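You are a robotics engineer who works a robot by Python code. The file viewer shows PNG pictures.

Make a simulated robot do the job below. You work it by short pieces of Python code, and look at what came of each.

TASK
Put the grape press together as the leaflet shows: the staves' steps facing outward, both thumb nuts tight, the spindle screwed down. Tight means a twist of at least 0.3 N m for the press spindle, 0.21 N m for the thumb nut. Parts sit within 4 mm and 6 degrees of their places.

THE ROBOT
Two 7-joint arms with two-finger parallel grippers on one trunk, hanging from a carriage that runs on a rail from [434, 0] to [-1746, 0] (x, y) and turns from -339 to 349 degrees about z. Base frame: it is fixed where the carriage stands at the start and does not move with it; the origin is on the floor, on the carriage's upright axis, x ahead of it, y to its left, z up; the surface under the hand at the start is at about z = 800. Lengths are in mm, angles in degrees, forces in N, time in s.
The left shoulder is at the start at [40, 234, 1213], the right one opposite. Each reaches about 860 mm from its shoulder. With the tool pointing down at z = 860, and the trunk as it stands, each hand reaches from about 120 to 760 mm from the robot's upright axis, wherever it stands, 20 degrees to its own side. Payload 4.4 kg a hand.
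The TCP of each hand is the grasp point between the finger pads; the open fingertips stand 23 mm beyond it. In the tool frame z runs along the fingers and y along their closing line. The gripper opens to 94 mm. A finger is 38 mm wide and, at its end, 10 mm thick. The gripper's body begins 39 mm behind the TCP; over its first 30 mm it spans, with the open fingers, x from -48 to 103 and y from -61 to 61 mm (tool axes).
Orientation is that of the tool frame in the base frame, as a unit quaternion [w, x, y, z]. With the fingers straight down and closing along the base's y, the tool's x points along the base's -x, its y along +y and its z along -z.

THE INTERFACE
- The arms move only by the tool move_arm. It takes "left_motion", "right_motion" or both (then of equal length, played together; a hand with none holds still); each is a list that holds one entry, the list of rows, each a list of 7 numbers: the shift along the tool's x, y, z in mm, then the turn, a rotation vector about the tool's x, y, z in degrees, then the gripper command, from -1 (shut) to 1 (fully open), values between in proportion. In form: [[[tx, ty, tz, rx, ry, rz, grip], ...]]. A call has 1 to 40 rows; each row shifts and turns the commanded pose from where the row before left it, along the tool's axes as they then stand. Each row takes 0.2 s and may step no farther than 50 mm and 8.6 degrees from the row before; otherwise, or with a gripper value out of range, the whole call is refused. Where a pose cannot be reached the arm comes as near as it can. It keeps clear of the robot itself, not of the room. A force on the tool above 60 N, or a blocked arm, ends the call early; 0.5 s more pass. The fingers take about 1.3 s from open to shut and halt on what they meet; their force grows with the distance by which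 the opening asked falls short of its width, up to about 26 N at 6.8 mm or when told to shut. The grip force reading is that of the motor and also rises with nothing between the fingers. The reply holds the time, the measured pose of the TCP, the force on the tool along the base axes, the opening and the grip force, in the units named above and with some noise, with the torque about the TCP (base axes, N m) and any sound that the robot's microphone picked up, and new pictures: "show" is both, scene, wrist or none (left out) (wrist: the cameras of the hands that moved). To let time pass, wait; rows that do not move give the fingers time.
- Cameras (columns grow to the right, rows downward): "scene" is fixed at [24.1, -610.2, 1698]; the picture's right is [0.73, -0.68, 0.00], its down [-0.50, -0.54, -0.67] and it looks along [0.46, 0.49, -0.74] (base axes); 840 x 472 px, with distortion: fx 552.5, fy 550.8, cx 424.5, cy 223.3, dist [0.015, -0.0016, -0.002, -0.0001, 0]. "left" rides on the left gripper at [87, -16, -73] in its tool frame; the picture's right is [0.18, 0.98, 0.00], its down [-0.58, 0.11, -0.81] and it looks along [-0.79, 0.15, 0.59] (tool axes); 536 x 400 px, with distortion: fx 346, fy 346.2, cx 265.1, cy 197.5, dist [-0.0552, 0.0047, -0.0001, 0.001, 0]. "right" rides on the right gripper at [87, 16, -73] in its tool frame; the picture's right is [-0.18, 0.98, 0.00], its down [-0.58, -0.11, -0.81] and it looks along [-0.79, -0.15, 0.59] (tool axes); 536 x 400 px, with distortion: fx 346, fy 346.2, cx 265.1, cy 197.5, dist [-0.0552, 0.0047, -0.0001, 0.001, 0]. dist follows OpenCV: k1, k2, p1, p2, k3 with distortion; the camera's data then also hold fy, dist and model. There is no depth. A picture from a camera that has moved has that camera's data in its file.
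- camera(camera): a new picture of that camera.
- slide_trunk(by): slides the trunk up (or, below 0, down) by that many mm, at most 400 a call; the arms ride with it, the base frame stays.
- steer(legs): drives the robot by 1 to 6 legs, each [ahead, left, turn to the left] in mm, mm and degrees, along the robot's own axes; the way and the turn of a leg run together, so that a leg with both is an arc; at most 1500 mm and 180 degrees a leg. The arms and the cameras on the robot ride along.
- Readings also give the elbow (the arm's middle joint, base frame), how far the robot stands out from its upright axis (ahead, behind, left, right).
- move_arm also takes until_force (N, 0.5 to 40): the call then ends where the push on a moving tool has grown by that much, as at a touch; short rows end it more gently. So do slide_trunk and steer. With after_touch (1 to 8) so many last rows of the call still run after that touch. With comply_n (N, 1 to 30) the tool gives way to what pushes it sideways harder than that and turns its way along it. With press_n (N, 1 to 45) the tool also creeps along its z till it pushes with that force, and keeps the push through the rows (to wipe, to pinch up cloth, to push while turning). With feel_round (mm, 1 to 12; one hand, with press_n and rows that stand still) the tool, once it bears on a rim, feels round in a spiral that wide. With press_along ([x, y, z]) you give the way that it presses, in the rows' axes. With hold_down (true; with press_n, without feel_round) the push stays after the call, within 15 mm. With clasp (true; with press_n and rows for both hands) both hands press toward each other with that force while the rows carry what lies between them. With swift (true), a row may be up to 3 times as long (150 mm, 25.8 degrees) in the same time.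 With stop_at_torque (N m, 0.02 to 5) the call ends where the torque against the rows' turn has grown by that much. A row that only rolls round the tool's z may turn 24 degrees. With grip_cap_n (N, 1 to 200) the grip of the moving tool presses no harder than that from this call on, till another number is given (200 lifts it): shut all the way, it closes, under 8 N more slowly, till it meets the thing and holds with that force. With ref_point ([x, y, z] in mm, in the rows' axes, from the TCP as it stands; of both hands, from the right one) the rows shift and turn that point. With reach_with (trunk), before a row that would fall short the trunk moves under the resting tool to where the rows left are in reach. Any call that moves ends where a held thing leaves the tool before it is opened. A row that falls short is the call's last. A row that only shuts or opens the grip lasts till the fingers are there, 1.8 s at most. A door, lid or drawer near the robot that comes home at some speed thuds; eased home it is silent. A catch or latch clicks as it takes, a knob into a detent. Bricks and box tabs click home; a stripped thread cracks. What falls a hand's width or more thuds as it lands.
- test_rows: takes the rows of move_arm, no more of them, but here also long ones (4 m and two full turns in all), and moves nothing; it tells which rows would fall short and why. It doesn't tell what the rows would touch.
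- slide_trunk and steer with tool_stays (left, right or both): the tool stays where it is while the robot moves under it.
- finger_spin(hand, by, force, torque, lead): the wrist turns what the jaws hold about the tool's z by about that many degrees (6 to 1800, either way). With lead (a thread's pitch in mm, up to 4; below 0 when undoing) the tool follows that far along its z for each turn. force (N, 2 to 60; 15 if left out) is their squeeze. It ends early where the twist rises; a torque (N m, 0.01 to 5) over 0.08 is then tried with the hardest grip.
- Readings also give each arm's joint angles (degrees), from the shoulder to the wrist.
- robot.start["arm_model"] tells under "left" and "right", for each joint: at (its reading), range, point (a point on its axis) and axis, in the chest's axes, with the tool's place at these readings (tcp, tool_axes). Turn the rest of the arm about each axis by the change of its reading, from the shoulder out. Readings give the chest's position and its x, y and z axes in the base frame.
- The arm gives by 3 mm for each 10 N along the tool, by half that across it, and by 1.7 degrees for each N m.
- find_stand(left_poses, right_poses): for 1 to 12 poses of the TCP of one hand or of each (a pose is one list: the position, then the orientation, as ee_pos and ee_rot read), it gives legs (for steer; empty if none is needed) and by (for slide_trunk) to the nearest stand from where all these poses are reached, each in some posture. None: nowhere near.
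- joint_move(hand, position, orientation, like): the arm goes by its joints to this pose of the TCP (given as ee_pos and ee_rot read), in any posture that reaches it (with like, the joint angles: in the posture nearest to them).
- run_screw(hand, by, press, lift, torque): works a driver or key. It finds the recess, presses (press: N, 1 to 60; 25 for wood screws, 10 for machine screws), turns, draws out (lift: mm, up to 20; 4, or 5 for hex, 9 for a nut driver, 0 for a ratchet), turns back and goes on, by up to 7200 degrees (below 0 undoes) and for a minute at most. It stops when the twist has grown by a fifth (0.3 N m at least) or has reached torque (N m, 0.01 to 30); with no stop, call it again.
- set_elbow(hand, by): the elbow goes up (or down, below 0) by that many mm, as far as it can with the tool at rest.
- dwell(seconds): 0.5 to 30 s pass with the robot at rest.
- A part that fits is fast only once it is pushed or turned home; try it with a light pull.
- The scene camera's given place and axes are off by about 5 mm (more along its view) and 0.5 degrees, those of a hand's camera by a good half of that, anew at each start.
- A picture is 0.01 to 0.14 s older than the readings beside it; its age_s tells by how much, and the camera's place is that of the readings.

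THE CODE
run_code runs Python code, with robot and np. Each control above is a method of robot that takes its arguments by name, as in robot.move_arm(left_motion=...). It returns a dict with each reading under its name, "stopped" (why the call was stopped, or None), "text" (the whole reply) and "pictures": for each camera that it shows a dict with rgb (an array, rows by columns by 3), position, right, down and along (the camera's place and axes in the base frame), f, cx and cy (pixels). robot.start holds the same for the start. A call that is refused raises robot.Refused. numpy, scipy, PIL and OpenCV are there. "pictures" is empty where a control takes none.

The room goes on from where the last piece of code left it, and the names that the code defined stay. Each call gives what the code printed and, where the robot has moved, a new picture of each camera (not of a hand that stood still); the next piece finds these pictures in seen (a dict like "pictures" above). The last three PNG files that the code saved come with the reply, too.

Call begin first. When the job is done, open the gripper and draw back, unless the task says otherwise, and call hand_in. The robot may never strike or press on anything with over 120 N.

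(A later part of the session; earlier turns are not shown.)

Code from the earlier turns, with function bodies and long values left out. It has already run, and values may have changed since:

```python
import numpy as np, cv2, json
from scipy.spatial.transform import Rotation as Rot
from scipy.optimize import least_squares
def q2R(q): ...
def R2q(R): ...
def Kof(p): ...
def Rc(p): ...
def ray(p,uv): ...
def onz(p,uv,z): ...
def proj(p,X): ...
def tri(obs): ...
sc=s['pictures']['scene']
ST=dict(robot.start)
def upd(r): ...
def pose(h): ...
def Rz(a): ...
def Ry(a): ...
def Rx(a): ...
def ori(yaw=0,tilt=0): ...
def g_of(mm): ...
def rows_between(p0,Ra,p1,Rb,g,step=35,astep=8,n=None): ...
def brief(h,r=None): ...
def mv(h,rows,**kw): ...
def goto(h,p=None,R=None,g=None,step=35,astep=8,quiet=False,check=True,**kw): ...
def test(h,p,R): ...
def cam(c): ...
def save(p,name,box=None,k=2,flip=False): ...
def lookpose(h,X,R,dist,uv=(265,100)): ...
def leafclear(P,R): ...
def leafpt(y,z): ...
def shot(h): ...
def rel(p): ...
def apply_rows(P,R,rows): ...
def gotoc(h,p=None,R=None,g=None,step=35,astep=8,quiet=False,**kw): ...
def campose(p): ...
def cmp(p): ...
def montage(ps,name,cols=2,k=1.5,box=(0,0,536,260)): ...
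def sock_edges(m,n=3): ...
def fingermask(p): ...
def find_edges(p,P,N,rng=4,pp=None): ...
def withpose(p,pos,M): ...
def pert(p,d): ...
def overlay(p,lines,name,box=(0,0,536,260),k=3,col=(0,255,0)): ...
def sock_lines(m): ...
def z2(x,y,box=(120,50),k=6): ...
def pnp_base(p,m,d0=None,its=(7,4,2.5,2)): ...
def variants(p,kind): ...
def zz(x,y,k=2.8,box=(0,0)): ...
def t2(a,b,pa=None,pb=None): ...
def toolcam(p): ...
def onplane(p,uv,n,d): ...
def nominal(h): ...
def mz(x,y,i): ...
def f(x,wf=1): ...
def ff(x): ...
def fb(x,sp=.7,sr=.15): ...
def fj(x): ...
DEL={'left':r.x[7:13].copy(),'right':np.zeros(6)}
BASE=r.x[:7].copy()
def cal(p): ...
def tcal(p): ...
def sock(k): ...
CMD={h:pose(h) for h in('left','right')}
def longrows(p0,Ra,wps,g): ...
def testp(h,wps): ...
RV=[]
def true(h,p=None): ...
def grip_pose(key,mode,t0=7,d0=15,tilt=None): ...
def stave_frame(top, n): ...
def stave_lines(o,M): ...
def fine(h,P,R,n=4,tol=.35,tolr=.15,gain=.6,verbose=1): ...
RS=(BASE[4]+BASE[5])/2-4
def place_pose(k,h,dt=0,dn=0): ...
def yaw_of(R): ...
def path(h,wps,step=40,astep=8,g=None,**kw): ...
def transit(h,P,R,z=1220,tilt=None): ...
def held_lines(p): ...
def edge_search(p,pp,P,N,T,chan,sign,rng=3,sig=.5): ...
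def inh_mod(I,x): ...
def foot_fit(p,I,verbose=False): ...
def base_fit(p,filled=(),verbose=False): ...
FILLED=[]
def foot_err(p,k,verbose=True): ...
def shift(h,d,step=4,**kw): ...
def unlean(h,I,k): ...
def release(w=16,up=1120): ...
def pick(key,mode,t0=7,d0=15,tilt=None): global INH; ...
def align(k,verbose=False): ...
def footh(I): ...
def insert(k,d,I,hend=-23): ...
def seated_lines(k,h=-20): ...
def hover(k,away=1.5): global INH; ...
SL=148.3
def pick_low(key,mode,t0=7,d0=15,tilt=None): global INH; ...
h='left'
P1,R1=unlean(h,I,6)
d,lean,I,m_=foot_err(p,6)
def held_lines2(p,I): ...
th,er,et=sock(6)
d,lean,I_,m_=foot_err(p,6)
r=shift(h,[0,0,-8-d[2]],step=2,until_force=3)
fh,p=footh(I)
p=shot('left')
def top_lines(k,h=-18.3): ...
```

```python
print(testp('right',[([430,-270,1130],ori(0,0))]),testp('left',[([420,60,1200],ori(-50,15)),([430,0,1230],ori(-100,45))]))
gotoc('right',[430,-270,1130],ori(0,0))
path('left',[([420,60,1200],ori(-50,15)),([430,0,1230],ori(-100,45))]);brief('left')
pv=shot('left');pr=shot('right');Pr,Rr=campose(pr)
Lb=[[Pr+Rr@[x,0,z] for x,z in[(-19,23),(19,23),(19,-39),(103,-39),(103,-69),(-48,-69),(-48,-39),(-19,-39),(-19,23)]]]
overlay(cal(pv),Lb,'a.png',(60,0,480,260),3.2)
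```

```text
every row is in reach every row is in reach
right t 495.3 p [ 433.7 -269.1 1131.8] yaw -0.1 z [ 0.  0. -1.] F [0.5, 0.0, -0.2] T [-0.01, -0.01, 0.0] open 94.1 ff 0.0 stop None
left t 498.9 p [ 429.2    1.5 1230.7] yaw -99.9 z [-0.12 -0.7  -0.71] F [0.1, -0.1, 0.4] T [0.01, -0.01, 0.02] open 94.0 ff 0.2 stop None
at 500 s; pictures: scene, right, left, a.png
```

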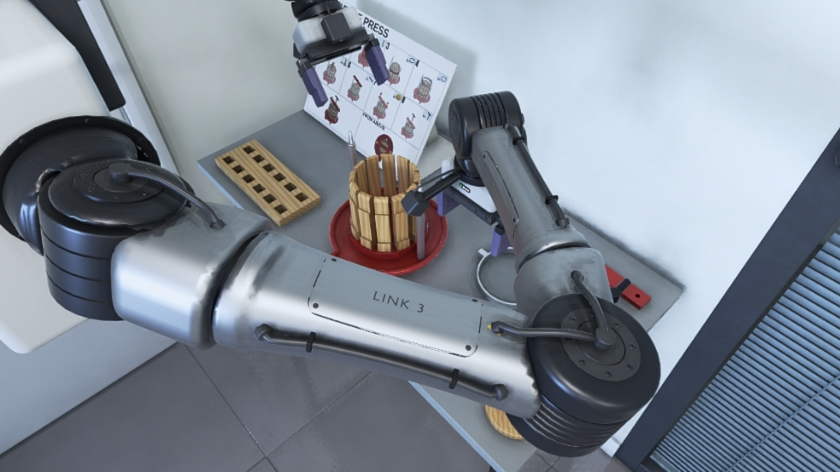

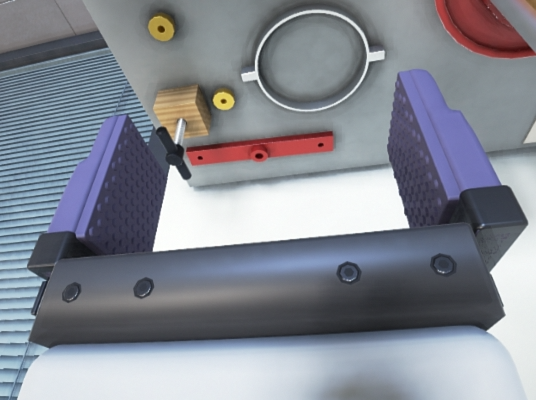

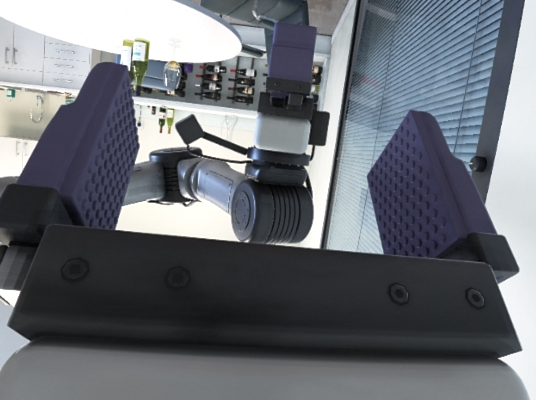

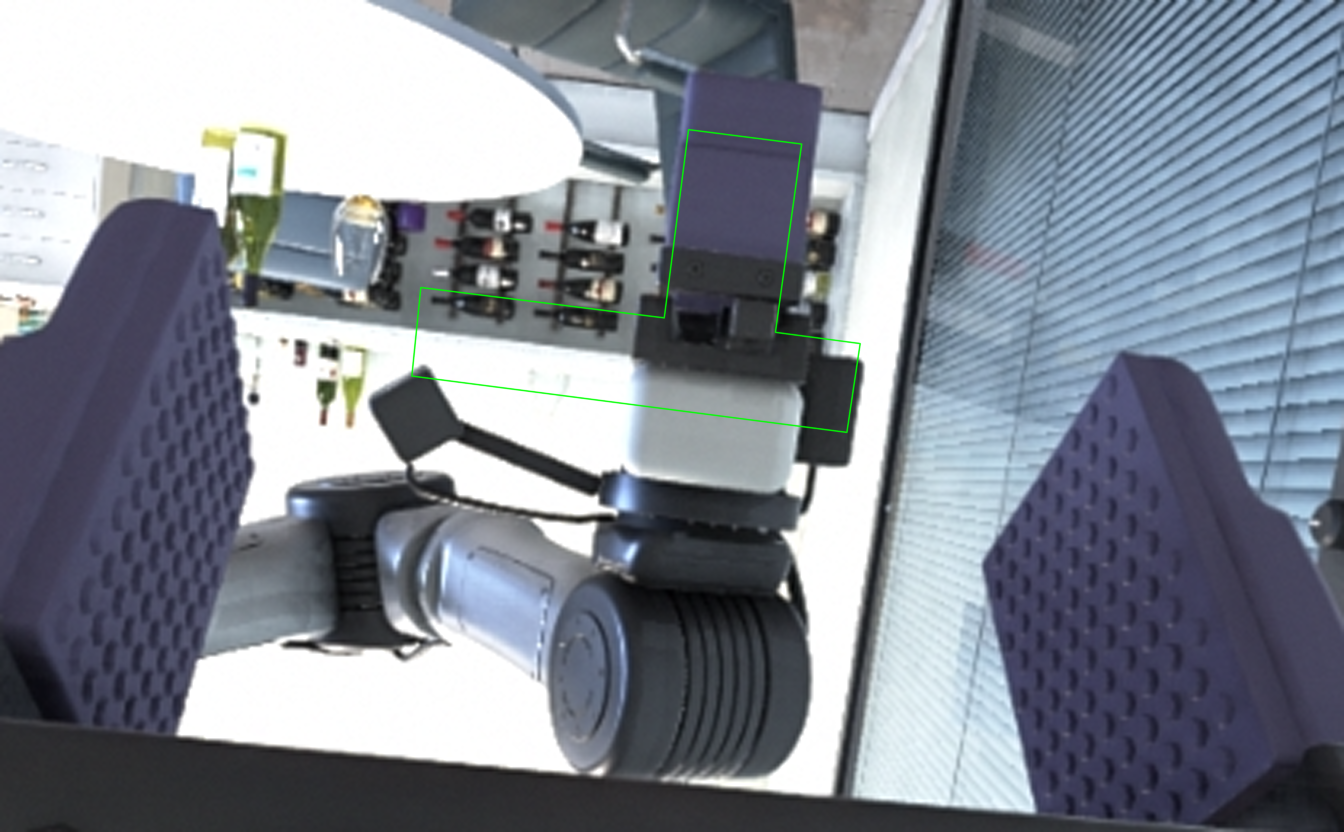

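```python
def totool(uv,y):
    pc=cal(pv);X=onplane(pc,zz(*uv,3.2,(60,0)),Rr[:,1],Rr[:,1]@Pr+y);return Rr.T@(X-Pr)
for n,uv,y in[('brk cam',(463,422),12),('brk root',(600,477),0),('cube',(425,367),28),('cube',(369,402),28),('cube',(462,425),28),('box low out',(863,360),15),('box hi out',(850,466),15),('bar',(640,297),48),('bar',(812,318),48),('house',(628,400),45),('house',(803,420),45),('flange',(600,478),0),('flange',(798,498),0),('tip',(686,72),52),('tip',(823,88),52)]:
    print(n,totool(uv,y))
path('left',[([420,60,1200],ori(-50,15)),([400,250,1150],ori(-10,0))])
HV=[]
for P,R in [([400,-250,1000],ori(10,-25)),([420,-250,985],ori(-70,-15))]:
    print(testp('right',[(P,R)]))
gotoc('right',[380,-255,1080],ori(10,-25));gotoc('right',[380,-255,1010],ori(10,-30));HV.append(shot('right'))
gotoc('right',[560,-260,1100],ori(10,-30));gotoc('right',[570,-260,1010],ori(10,-30));HV.append(shot('right'))
save(HV[0],'a.png',(60,0,480,260),3.2);save(HV[1],'b.png',(60,0,480,260),3.2)
```

```text
brk cam [ 80.86  12.   -82.67]
brk root [ 33.9    0.   -95.19]
cube [ 91.52  28.   -67.15]
cube [108.53  28.   -80.33]
cube [ 77.69  28.   -83.87]
box low out [-47.95  15.   -46.11]
box hi out [-48.94  15.   -80.57]
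bar [ 24.6   48.   -40.07]
bar [-26.76  48.   -39.69]
house [ 24.54  45.   -70.26]
house [-28.73  45.   -69.39]
flange [ 33.85  -0.   -95.53]
flange [-34.91   0.   -93.45]
tip [19.33 52.   23.75]
tip [-20.21  52.    24.13]
every row is in reach
every row is in reach
right t 504.5 p [ 383.5 -254.  1082.6] yaw 10.1 z [-0.41 -0.08 -0.91] F [-0.1, 0.9, -0.3] T [-0.03, 0.0, -0.01] open 94.1 ff 0.0 stop None
right t 505.5 p [ 383.  -255.6 1010.6] yaw 10.2 z [-0.49 -0.09 -0.87] F [1.0, -1.1, 0.4] T [0.0, -0.01, 0.0] open 94.1 ff 0.0 stop None
right t 507.6 p [ 564.2 -261.1 1102.3] yaw 10.0 z [-0.49 -0.08 -0.87] F [0.1, 0.1, -0.3] T [-0.01, 0.0, -0.01] open 94.1 ff 0.0 stop None
right t 508.6 p [ 571.5 -262.5 1013. ] yaw 10.0 z [-0.49 -0.08 -0.87] F [0.7, 0.4, -0.4] T [0.0, -0.02, 0.04] open 94.1 ff 0.1 stop None
at 509 s; pictures: scene, right, left, a.png, b.png
```

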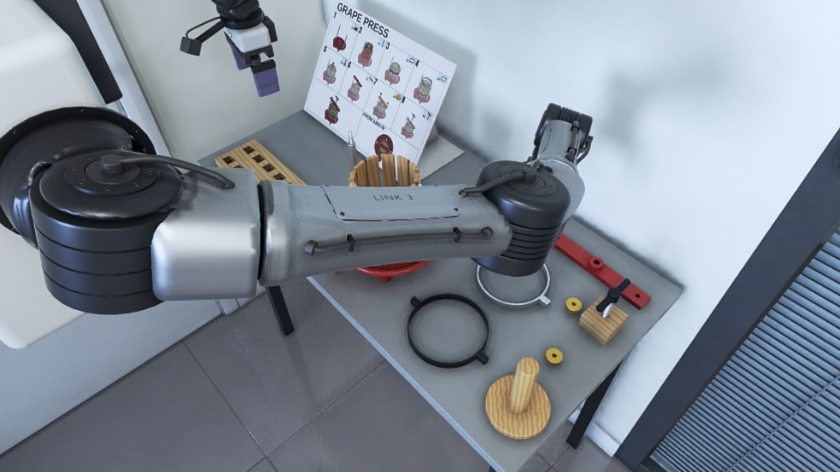

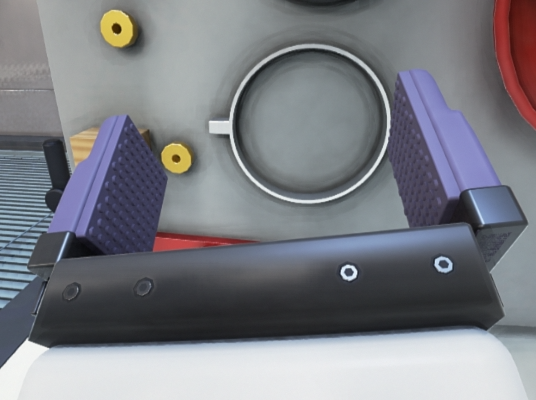

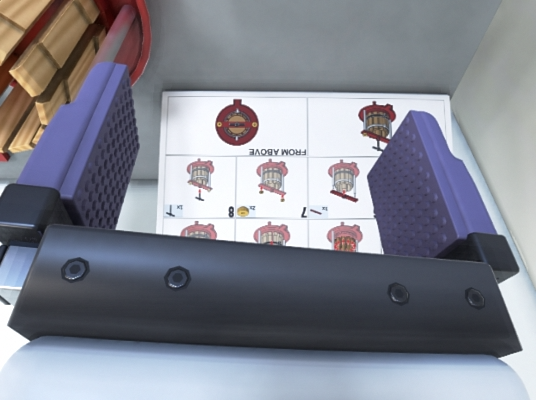

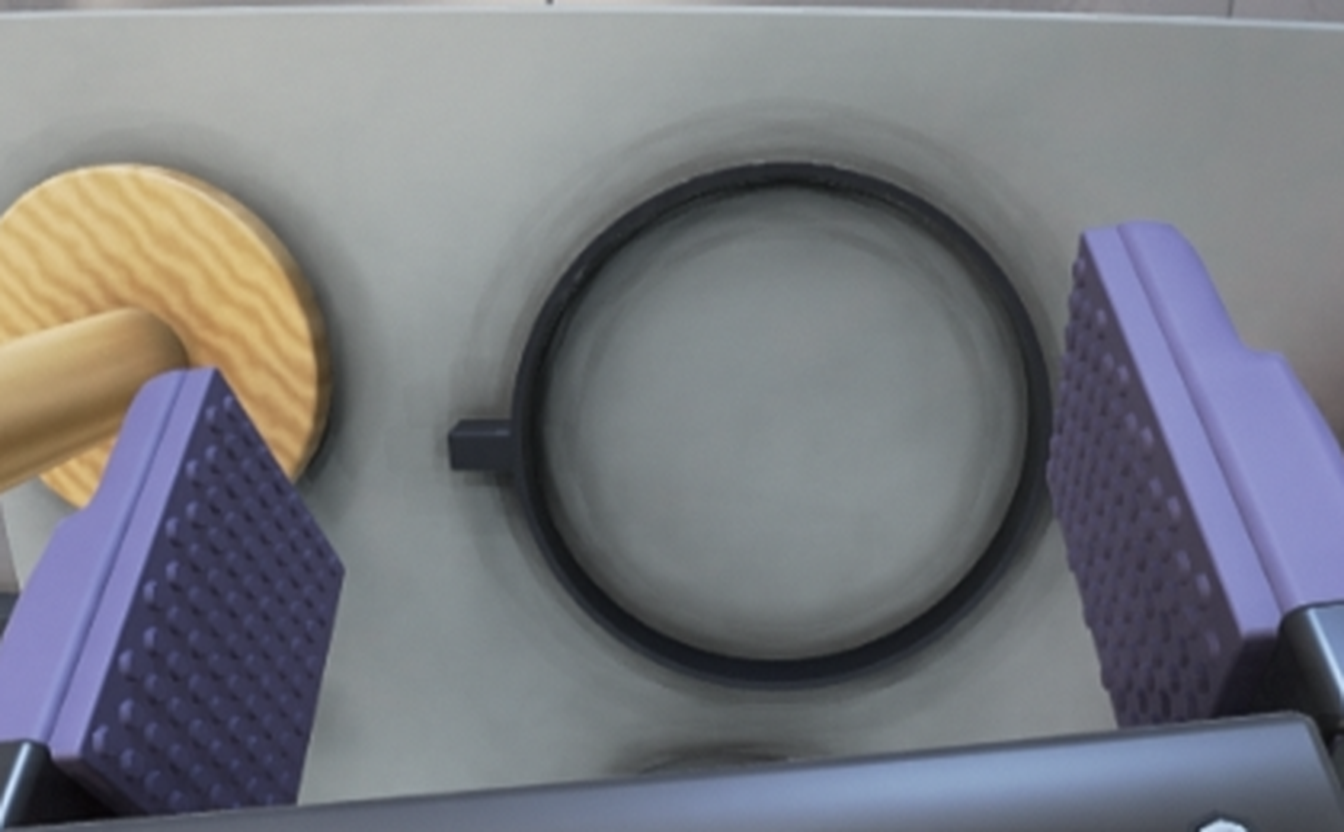

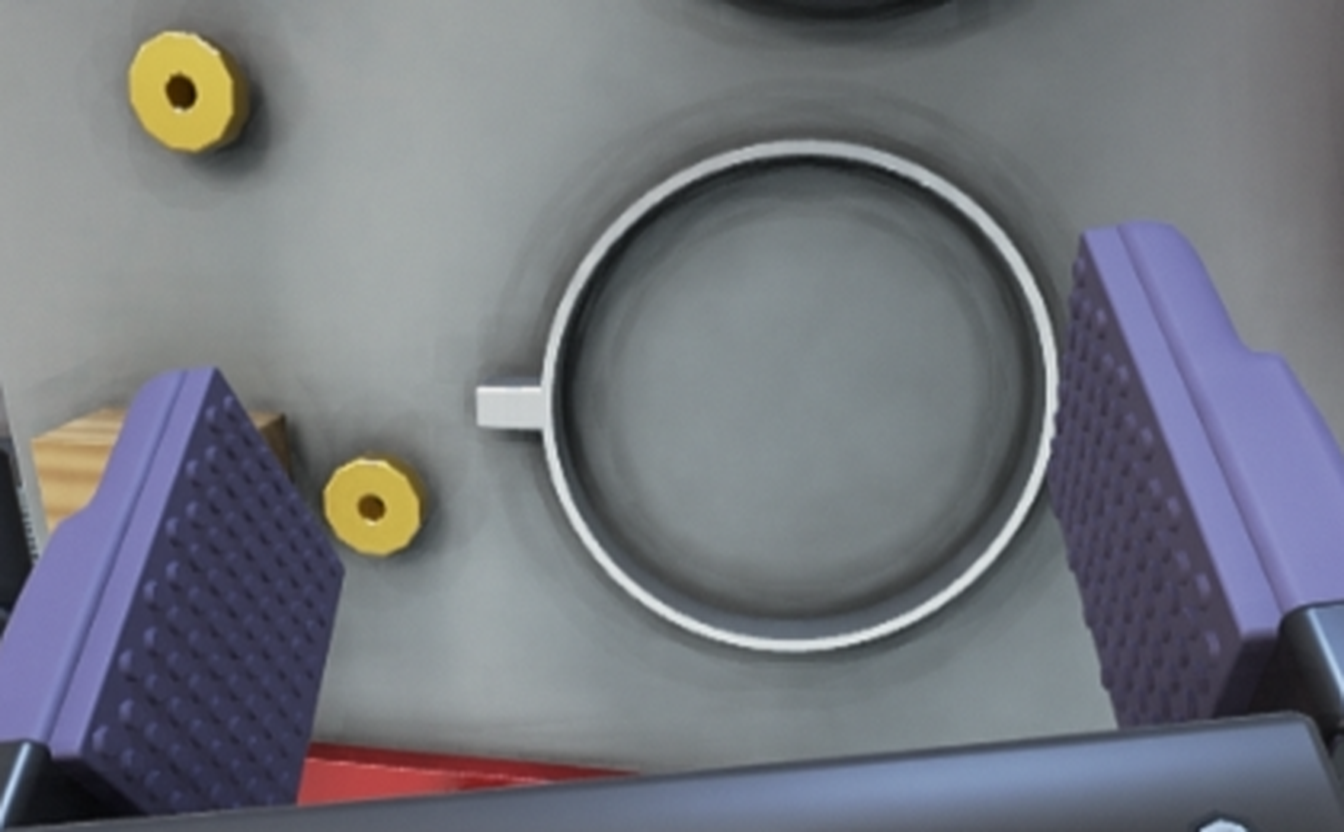

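```python
gotoc('right',[520,-230,1100],ori(10,15))
FGR=[]
for w in(94,64,34,10):
    gotoc('right',g=g_of(w),quiet=True); FGR.append(shot('right'))
montage(FGR,'a.png',cols=2,k=1.6,box=(0,30,536,290));print([p['open'] for p in FGR])
```

```text
right t 510.7 p [ 522.5 -229.8 1101.6] yaw 10.1 z [ 0.26  0.05 -0.96] F [0.0, -0.4, 0.9] T [0.05, -0.02, 0.03] open 94.1 ff 0.0 stop None
[94.1, 64.2, 34.0, 9.9]
at 516 s; pictures: scene, right, a.png
```

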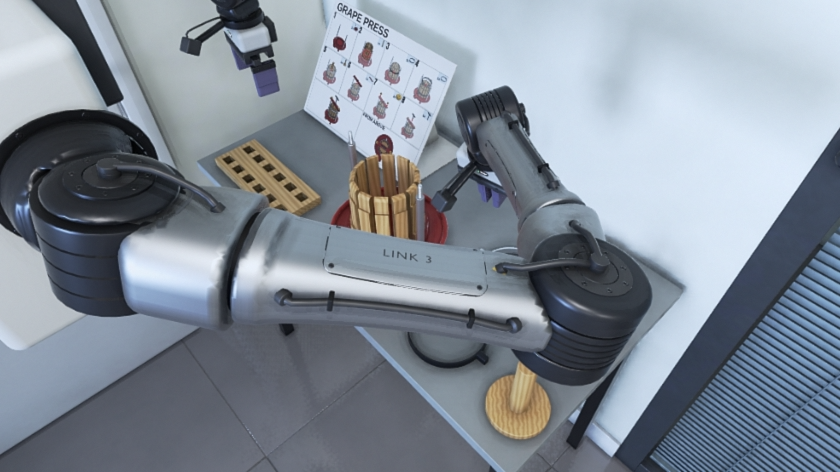

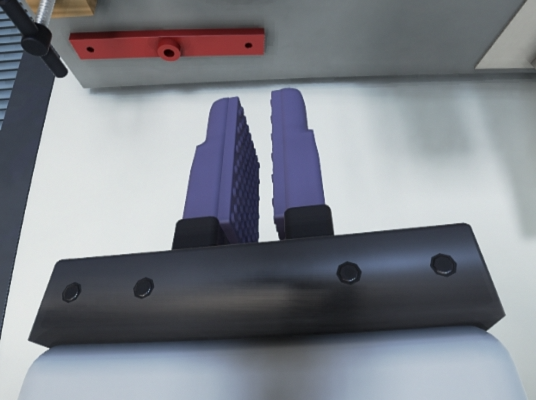

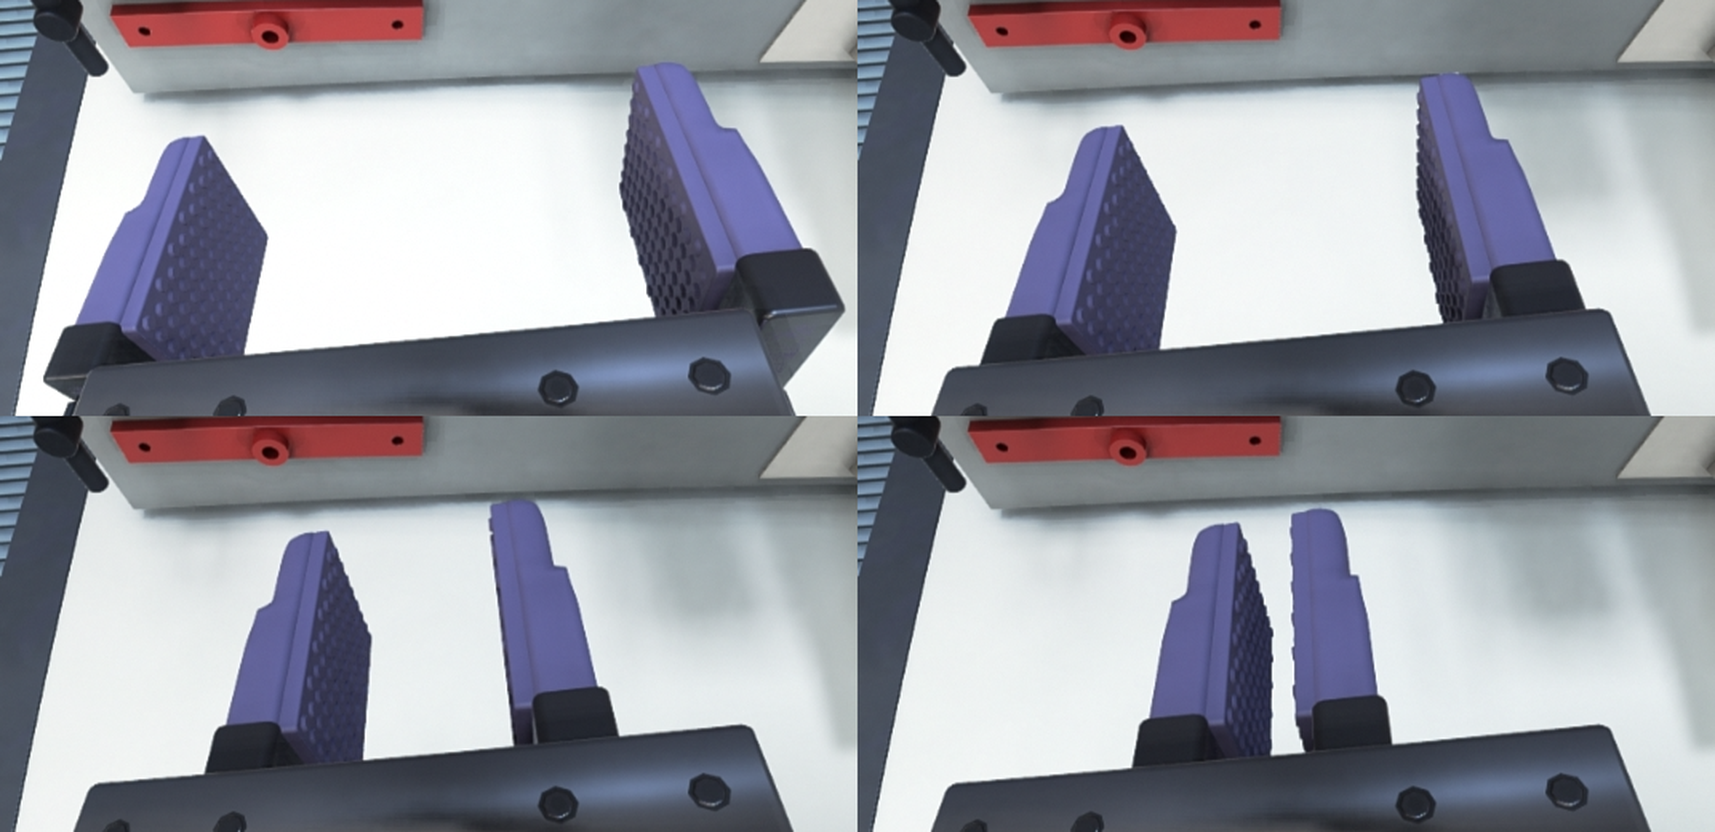

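```python
FCR=[(0,(204,136),19,-1),(0,(268,238),-19,-1),(0,(637,68),19,1),(0,(620,188),-19,1),(1,(1122,125),19,-1),(1,(1176,231),-19,-1),(1,(1420,78),19,1),(2,(328,531),19,-1),(2,(371,637),-19,-1),(2,(492,504),19,1),(3,(1238,523),19,-1),(3,(1272,630),-19,-1),(3,(1292,514),19,1)]
def m2(x,y,i): return zz(x-(i%2)*857.6,y-(i//2)*416,1.6,(0,0))
def hz(x,y): return zz(x,y,3.2,(60,0))
LM={'nut1':[(RV[0],m2(237,184,0)),(RV[1],m2(1123,19,1)),(RV[3],m2(1283,634,3)),(HV[1],hz(181,92))],
    'nut2':[(RV[0],m2(312,303,0)),(RV[1],m2(1209,191,1)),(RV[2],m2(404,423,2)),(RV[3],m2(1329,735,3)),(HV[1],hz(371,508))],
    'barA':[(RV[0],m2(258,383,0)),(RV[1],m2(1138,303,1)),(RV[2],m2(309,588,2)),(FGR[0],mz(144,30,0))],
    'barB':[(RV[1],m2(1371,316,1)),(RV[2],m2(587,602,2)),(FGR[0],mz(398,24,0))],
    'boss':[(RV[1],m2(1253,317,1)),(RV[2],m2(447,601,2)),(FGR[0],mz(270,36,0))],
    'stem':[(RV[0],m2(64,79,0)),(RV[3],m2(1245,586,3))]}
def fr_(x):
    tc=pert(toolcam(FGR[0]),x[:6]);out=[(proj(tc,[np.sign(xx)*18.27,sg*(FGR[i]['open']/2+.92),22.8])-mz(*uv,i))/.8 for i,uv,xx,sg in FCR]
    for k,obs in LM.items():
        X,e=None,None
        ob=[(pert(p,x[:6]),uv) for p,uv in obs]
        A=np.zeros((3,3));b=np.zeros(3)
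        for p,uv in ob:
            d=ray(p,uv);M=np.eye(3)-np.outer(d,d);A+=M;b+=M@p['position']
        X=np.linalg.solve(A,b);out+=[(proj(p,X)-uv)/.9 for p,uv in ob]
    return np.r_[np.concatenate(out),x[:3]/2.5,x[3:6]/.4]
r=least_squares(fr_,np.zeros(6),diff_step=None,x_scale=[1,1,1,.2,.2,.2]);print(r.x,np.sqrt(np.mean(r.fun**2)));DEL['right']=r.x.copy()
for k,obs in LM.items(): print(k,*tri([(cal(p),uv) for p,uv in obs]))
```

```text
[-0.22 -0.08 -5.21 -0.14  0.31  0.26] 0.6997945543871645
nut1 [ 518.66 -408.19  814.61] [array([-0.2,  0.8]), array([-0. ,  0.4]), array([-0. , -0.6]), array([ 0.3, -0.7])]
nut2 [ 632.84 -364.82  815.47] [array([-0.3,  0.5]), array([ 0., -0.]), array([-0.9,  0.5]), array([ 0.2, -0.1]), array([ 0.9, -1. ])]
barA [ 739.8  -436.08  812.48] [array([-0. , -0.4]), array([ 0.2, -0.3]), array([-0.2,  0. ]), array([0.2, 0.9])]
barB [ 748.64 -236.33  811.5 ] [array([ 0.2, -0.7]), array([-0.3,  0.1]), array([0.1, 0.7])]
boss [ 744.74 -336.71  821.27] [array([-0. , -0.6]), array([-0.2,  0.1]), array([0.3, 0.6])]
stem [ 400.35 -422.75  947.8 ] [array([-0.3,  1. ]), array([ 0.4, -0.9])]
at 516 s; pictures: none, as the robot has not moved
```

```python
gotoc('right',[400,-260,1060],ori(10,-15),g=1,quiet=True)
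gotoc('right',[340,-240,930],ori(10,-15),quiet=True);HV.append(shot('right'))
gotoc('right',[500,-280,900],ori(10,-15),quiet=True);HV.append(shot('right'))
print(ST['right_elbow'])
save(HV[2],'a.png',(60,0,480,260),3.2);save(HV[3],'b.png',(60,0,480,260),3.2)
```

```text
[312.0, -441.2, 1215.8]
at 521 s; pictures: scene, right, a.png, b.png
```

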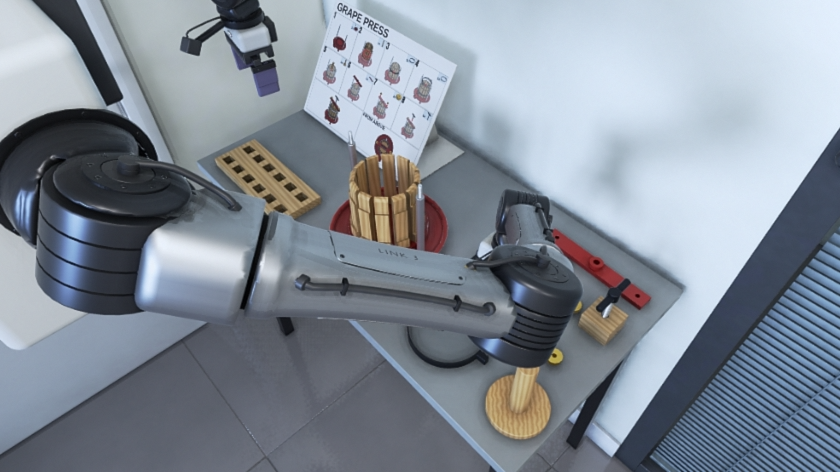

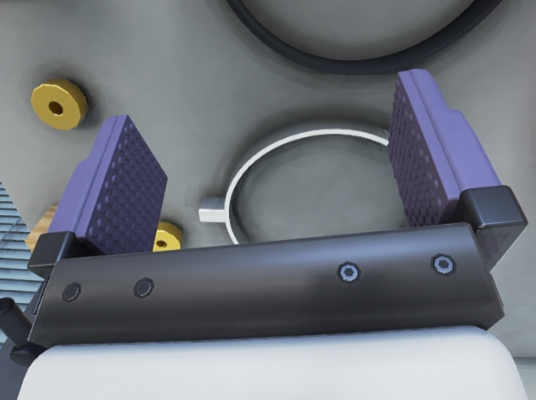

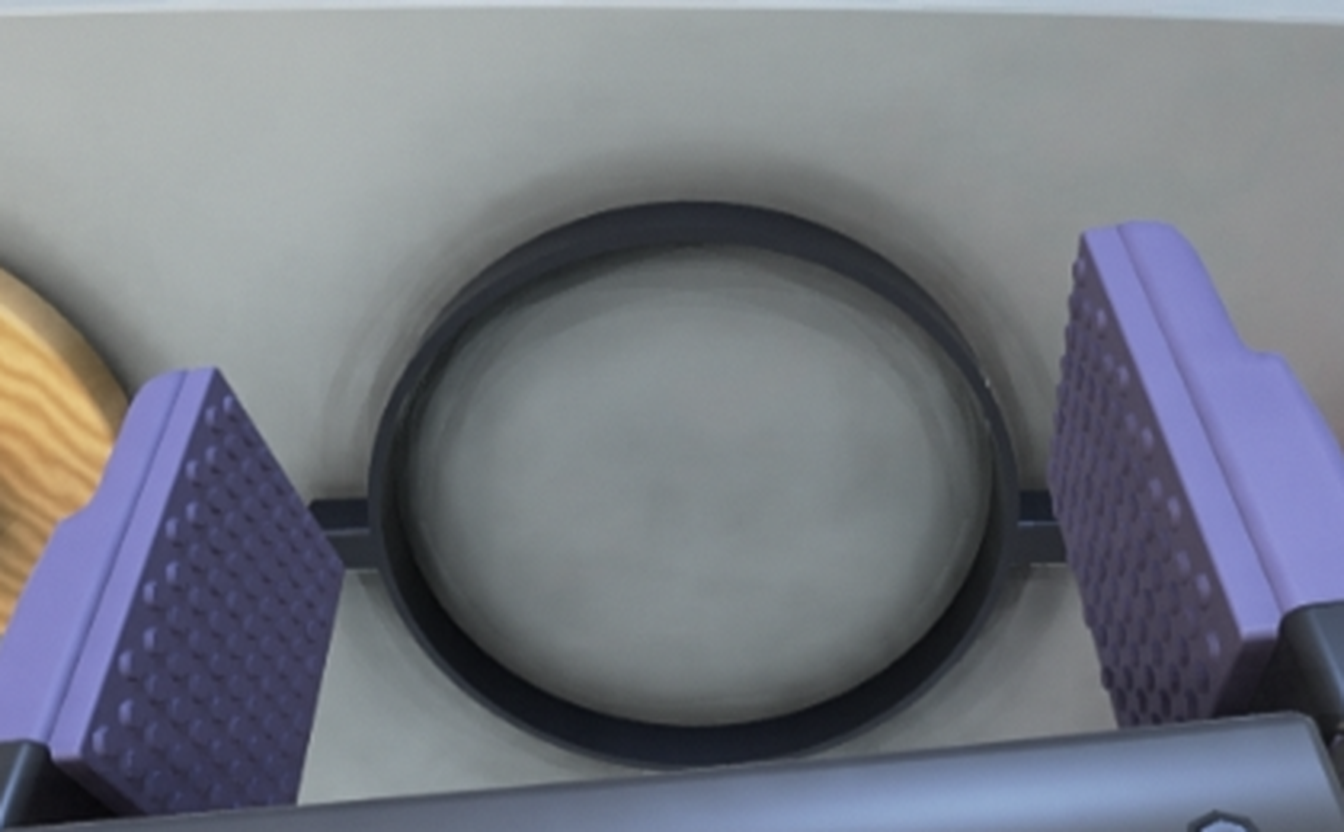

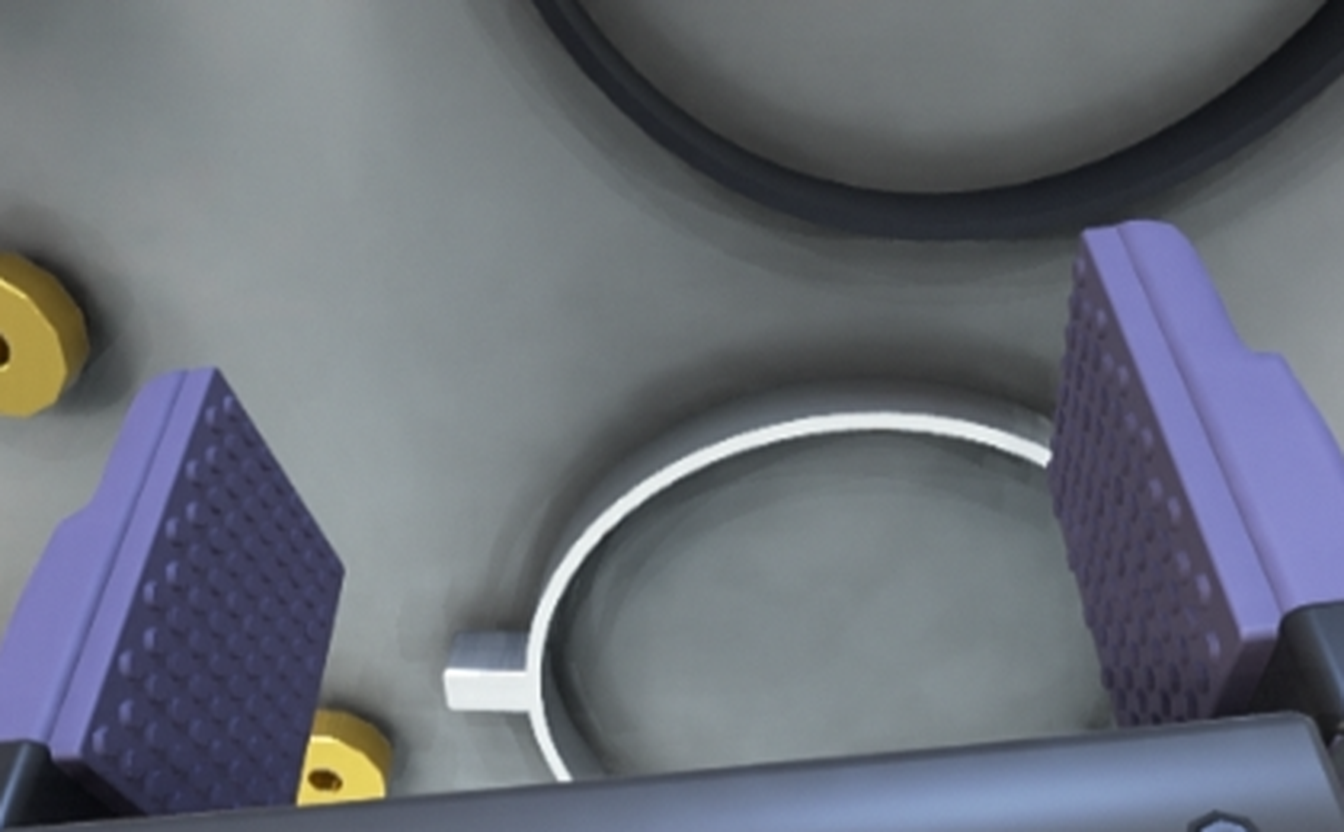

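```python
def ring_pts(c,ri,ro,hh,campos,M=np.eye(3),n=72):
    a=np.arange(n)*2*np.pi/n;er=np.c_[np.cos(a),np.sin(a),0*a];et=np.c_[-np.sin(a),np.cos(a),0*a]
    cl=M.T@(campos-c)
    out=[]
    for r_,sg in((ro,1),(ri,-1)):
        facing=((cl-er*r_)*er*sg).sum(1)>0
        z=np.where(facing,0,hh) if cl[2]>hh else np.where(facing,hh,0)
        out.append((c+(er*r_+np.c_[0*a,0*a,z])@M.T,er*sg@M.T,et@M.T))
    return [np.vstack([o[i] for o in out]) for i in range(3)]
def fit_black(views,x0):
    x=np.array(x0,float)
    for rng in(6,3,2):
        Ed=[]
        for p in views:
            pc=cal(p);P,N,T=ring_pts(x[:3],*x[3:6],pc['position'])
            e,nv,gm,ok,co,ci=edge_search(p,pc,P,N,T,p['rgb'][...,1].astype(float),1,rng)
            ok&=(gm>8)&(ci[:,1]<65)&(abs(co[:,0]-co[:,2])<20)&(co[:,1]>70)&(e[:,0]<533)&(e[:,1]<225)
            Ed.append((pc,e,nv,ok))
        f=lambda x:np.concatenate([((proj(pc,ring_pts(x[:3],*x[3:6],pc['position'])[0][ok])-e[ok])*nv[ok]).sum(1) for pc,e,nv,ok in Ed])
        r=least_squares(f,x,loss='soft_l1',f_scale=.5);x=r.x
    print(x,[E[3].sum() for E in Ed],np.median(abs(r.fun)));return x
c=onz(cal(HV[0]),hz(783,425),807);print(c)
BK=fit_black([HV[0],HV[2],HV[3],RV[0],RV[3]],[c[0],c[1],800,73,77,14])
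def fit_silver(views,x0):
    x=np.array(x0,float);a=np.arange(72)*2*np.pi/72;er=np.c_[np.cos(a),np.sin(a),0*a];et=np.c_[-np.sin(a),np.cos(a),0*a]
    pts=lambda x:np.vstack([x[:3]+er*x[4],x[:3]+er*x[3]])
    for rng in(6,3,2):
        Ed=[]
        for p in views:
            pc=cal(p);e,nv,gm,ok,co,ci=edge_search(p,pc,pts(x),np.vstack([er,-er]),np.vstack([et,et]),p['rgb'][...,1].astype(float),-1,rng)
            ok&=(gm>20)&(ci[:,1]>150)&(e[:,1]<225);Ed.append((pc,e,nv,ok))
        f=lambda x:np.concatenate([((proj(pc,pts(x)[ok])-e[ok])*nv[ok]).sum(1) for pc,e,nv,ok in Ed])
        r=least_squares(f,x,loss='soft_l1',f_scale=.5);x=r.x
    print(x,[E[3].sum() for E in Ed],np.median(abs(r.fun)));return x
c=onz(cal(HV[1]),hz(800,410),814);print(c)
SV=fit_silver([HV[1],HV[3],RV[0],RV[1]],[c[0],c[1],814,69,73])
print('silver lug',tri([(cal(HV[1]),hz(477,387)),(cal(HV[3]),hz(444,670))]),tri([(cal(HV[1]),hz(478,426)),(cal(HV[3]),hz(448,709))]))
print('black lug',onz(cal(HV[0]),[hz(448,437),hz(451,470)],814),onz(cal(HV[2]),[hz(1020,523),hz(1020,562),hz(368,531),hz(372,568)],814))
```

```text
[ 416.25 -236.36  807.  ]
[ 421.69 -237.52  802.77   71.49   75.98   12.49] [np.int64(89), np.int64(46), np.int64(12), np.int64(52), np.int64(78)] 0.47193131171385666
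[ 600.34 -239.41  814.  ]
[ 602.48 -240.32  814.02   69.27   72.7 ] [np.int64(142), np.int64(48), np.int64(140), np.int64(129)] 0.3696880765509479
silver lug (array([ 596.82, -331.76,  813.44]), [array([0.1, 0. ]), array([-0.1,  0. ])]) (array([ 607.96, -331.91,  814.45]), [array([-0.1, -0. ]), array([ 0.1, -0. ])])
black lug [[ 421.12 -332.92  814.  ]
 [ 431.   -332.66  814.  ]] [[ 413.42 -161.64  814.  ]
 [ 424.38 -159.43  814.  ]
 [ 419.38 -314.03  814.  ]
 [ 430.25 -314.86  814.  ]]
at 521 s; pictures: none, as the robot has not moved
```

```python
def hoop_lines(c,M,ri,ro,rl,hh=14,w=11.5):
    a=np.linspace(0,2*np.pi,73);L=[[c+M@[r_*np.cos(t),r_*np.sin(t),z] for t in a] for r_ in(ri,ro) for z in(0,hh)]
    for sg in(1,-1):
        for z in(0,hh): L.append([c+M@[sg*r_,t*w/2,z] for r_,t in[(ro,-1),(rl,-1),(rl,1),(ro,1)]])
        for t in(1,-1): L.append([c+M@[sg*rl,t*w/2,z] for z in(0,hh)])
    return L
def lug_grip(c,ang,r0,z0,lean=6):
    R=ori(ang,-lean);u=Rz(ang)@[1,0,0]
    corner=np.r_[c[:2],z0]+u*r0
    return corner-R@[19,0,23],R
cB=np.array([421.9,-237.5,801.]);aB=-87.6
P,R=lug_grip(cB,aB,78,806.5);print(P)
h='right'
print(testp(h,[([480,-280,1050],ori(10,-15)),([430,-300,1050],R),(P+[0,0,150],R),(P,R)]))
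path(h,[([480,-280,1050],ori(10,-15)),([430,-300,1050],R),(P+[0,0,150],R)],g=g_of(32));brief(h);print(ST['right_joint angles'],ST['right_elbow'])
r=gotoc(h,P+[0,0,35],R,step=5,until_force=4)
p=shot(h);Pt,Rt=campose(p);print(P+[0,0,35]-Pt,Rot.from_matrix(R@Rt.T).as_rotvec(degrees=True))
overlay(cal(p),hoop_lines(cB,Rz(aB),72.3,75.5,95.5),'a.png',(100,0,440,220),4)
```

```text
[ 426.06 -336.71  827.39]
every row is in reach
right t 525.8 p [ 430.3 -335.6  978.6] yaw -87.7 z [-0.    0.1  -0.99] F [0.5, -0.4, 0.3] T [0.04, -0.02, -0.01] open 32.0 ff 0.1 stop None
[59.8, 63.2, -91.0, 106.6, 72.2, -63.3, 134.0] [211.6, -554.2, 1272.5]
right t 530.7 p [ 430.6 -336.2  863.6] yaw -87.7 z [-0.    0.1  -0.99] F [-0.4, 0.3, 0.6] T [-0.01, 0.0, 0.03] open 32.0 ff 0.1 stop None
[-4.08  0.3  -0.85] [-0.01  0.22  0.28]
at 531 s; pictures: scene, right, a.png
```

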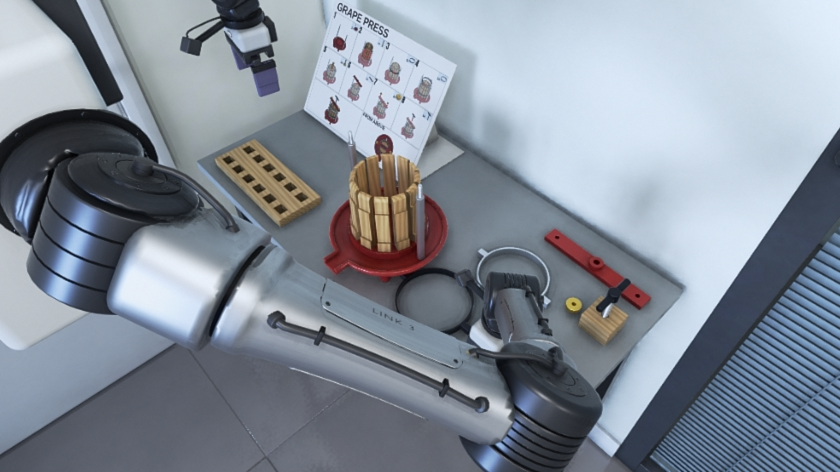

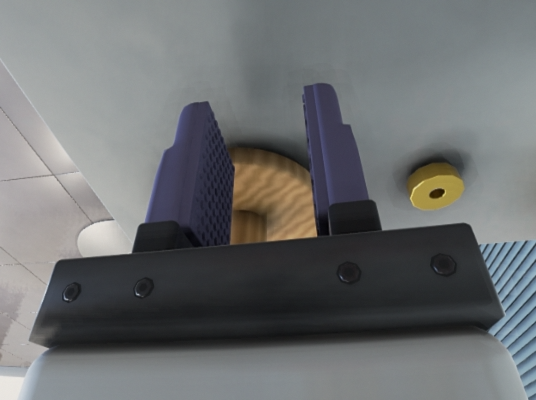

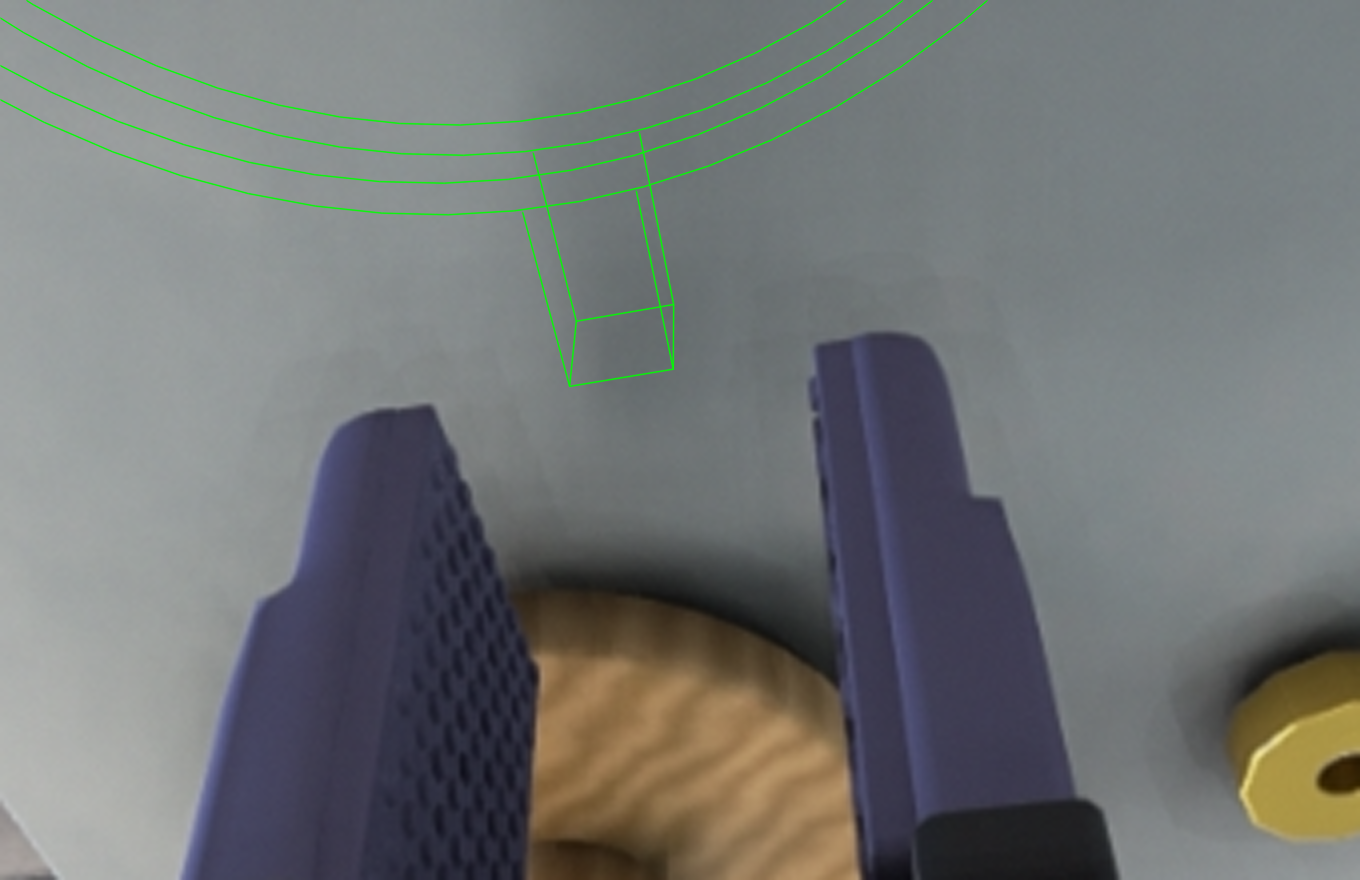

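```python
print(ST['text'])
gotoc(h,P+[0,0,200],R,step=15,until_force=5)
path(h,[([400,-290,1090],ori(-40,-10)),([380,-300,1100],ori(10,-15))],g=1)
gotoc(h,[340,-400,1100],ori(10,-10))
s2=cam('scene')
a=np.hstack([sc['rgb'][150:472,300:700],s2['rgb'][150:472,300:700]]);save(a,'a.png',k=2)
```

```text
t: 531.3
left_ee_pos: [398.0, 248.7, 1149.5]
left_ee_rot: [0.0, 0.088, 0.996, -0.002]
left_force: [0.5, 0.5, -0.3]
left_mean force: [0.14, 0.11, 0.21]
left_wrist_torque: [0.03, 0.05, -0.01]
left_opening: 94.0
left_finger_force: 0.1
left_joint angles: [96.2, 58.1, -109.3, 128.4, 84.0, -76.9, 60.2]
left_elbow: [264.9, 538.7, 1387.5]
right_ee_pos: [431.4, -336.5, 863.8]
right_ee_rot: [-0.037, 0.692, 0.72, 0.038]
right_force: [-0.4, 0.1, 0.0]
right_mean force: [0.02, -0.33, -0.03]
right_wrist_torque: [-0.02, -0.03, -0.02]
right_opening: 32.0
right_finger_force: 0.2
right_joint angles: [50.9, 54.4, -93.9, 90.9, 68.3, -51.9, 130.4]
right_elbow: [228.0, -519.8, 1219.3]
trunk travel left (down, up): [-510.0, 260.0]
robot x, y, heading: [2.1, -2.9, 0.1]
stands out: [489.0, 94.0, 610.0, 593.0]
chest position: [0.0, -0.3, 1373.8]
chest axes: [[1.0, 0.0, 0.0], [0.0, 1.0, 0.0], [0.0, 0.0, 1.0]]
right t 538.4 p [ 427.9 -336.6 1027.5] yaw -87.7 z [-0.    0.1  -0.99] F [-0.4, 0.8, 0.1] T [-0.01, 0.02, 0.01] open 32.0 ff 0.1 stop None
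right t 542.7 p [ 342.4 -399.  1100.7] yaw 10.0 z [-0.17 -0.03 -0.98] F [-0.4, 0.6, -1.1] T [0.01, -0.04, -0.04] open 93.9 ff 0.1 stop None
at 543 s; pictures: scene, right, a.png
```

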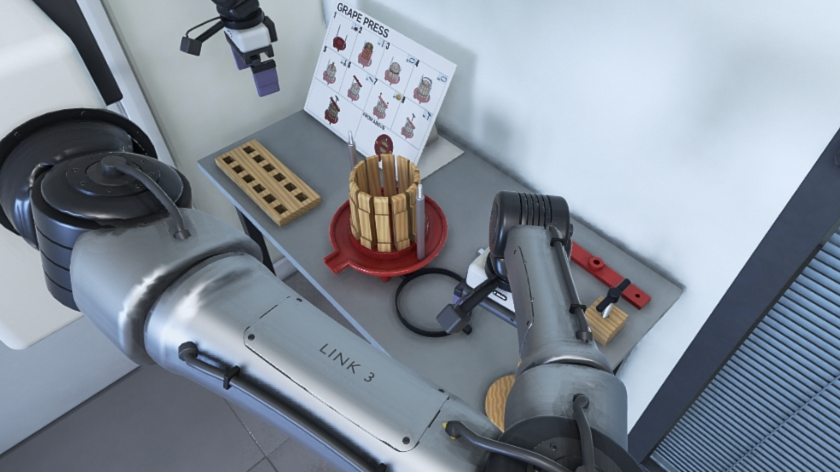

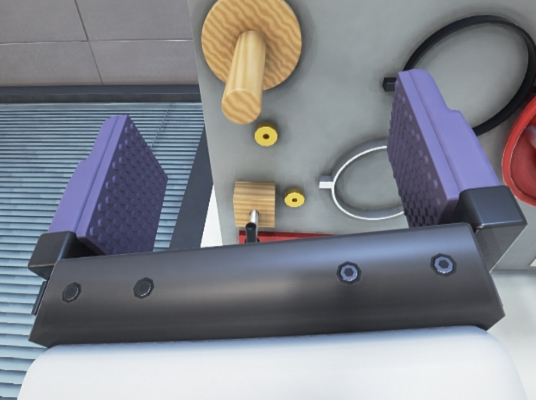

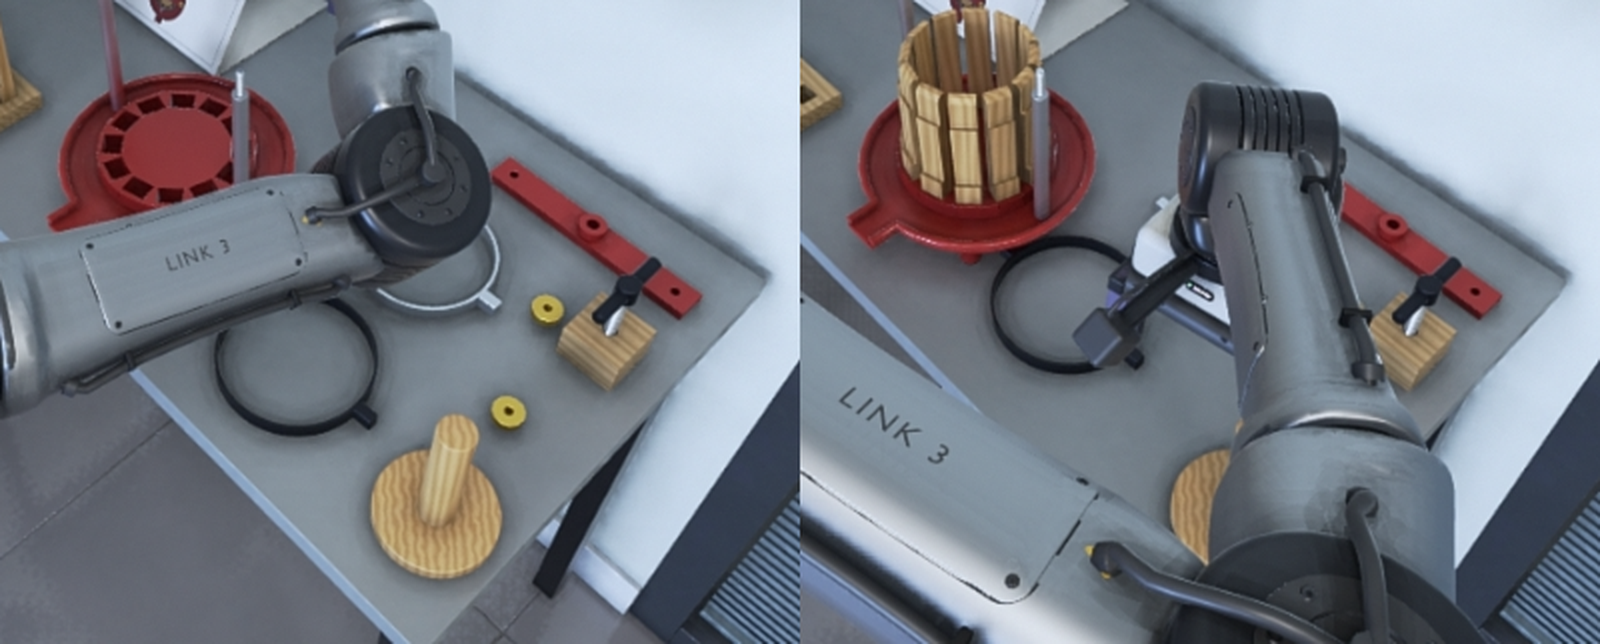

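```python
c=onz(cal(seen['right'] | {'h':'right'}),(465,78),807);print(c)
gotoc(h,[360,-250,1080],ori(10,-20),quiet=True)
gotoc(h,[365,-200,1000],ori(10,-25),quiet=True);HV2=[shot(h)]
gotoc(h,[390,-230,1010],ori(10,-25),quiet=True);HV2.append(shot(h))
save(HV2[0],'a.png',(60,0,480,260),3.2);save(HV2[1],'b.png',(60,0,480,260),3.2)
```

```text
[ 439.83 -176.31  807.  ]
at 547 s; pictures: scene, right, a.png, b.png
```

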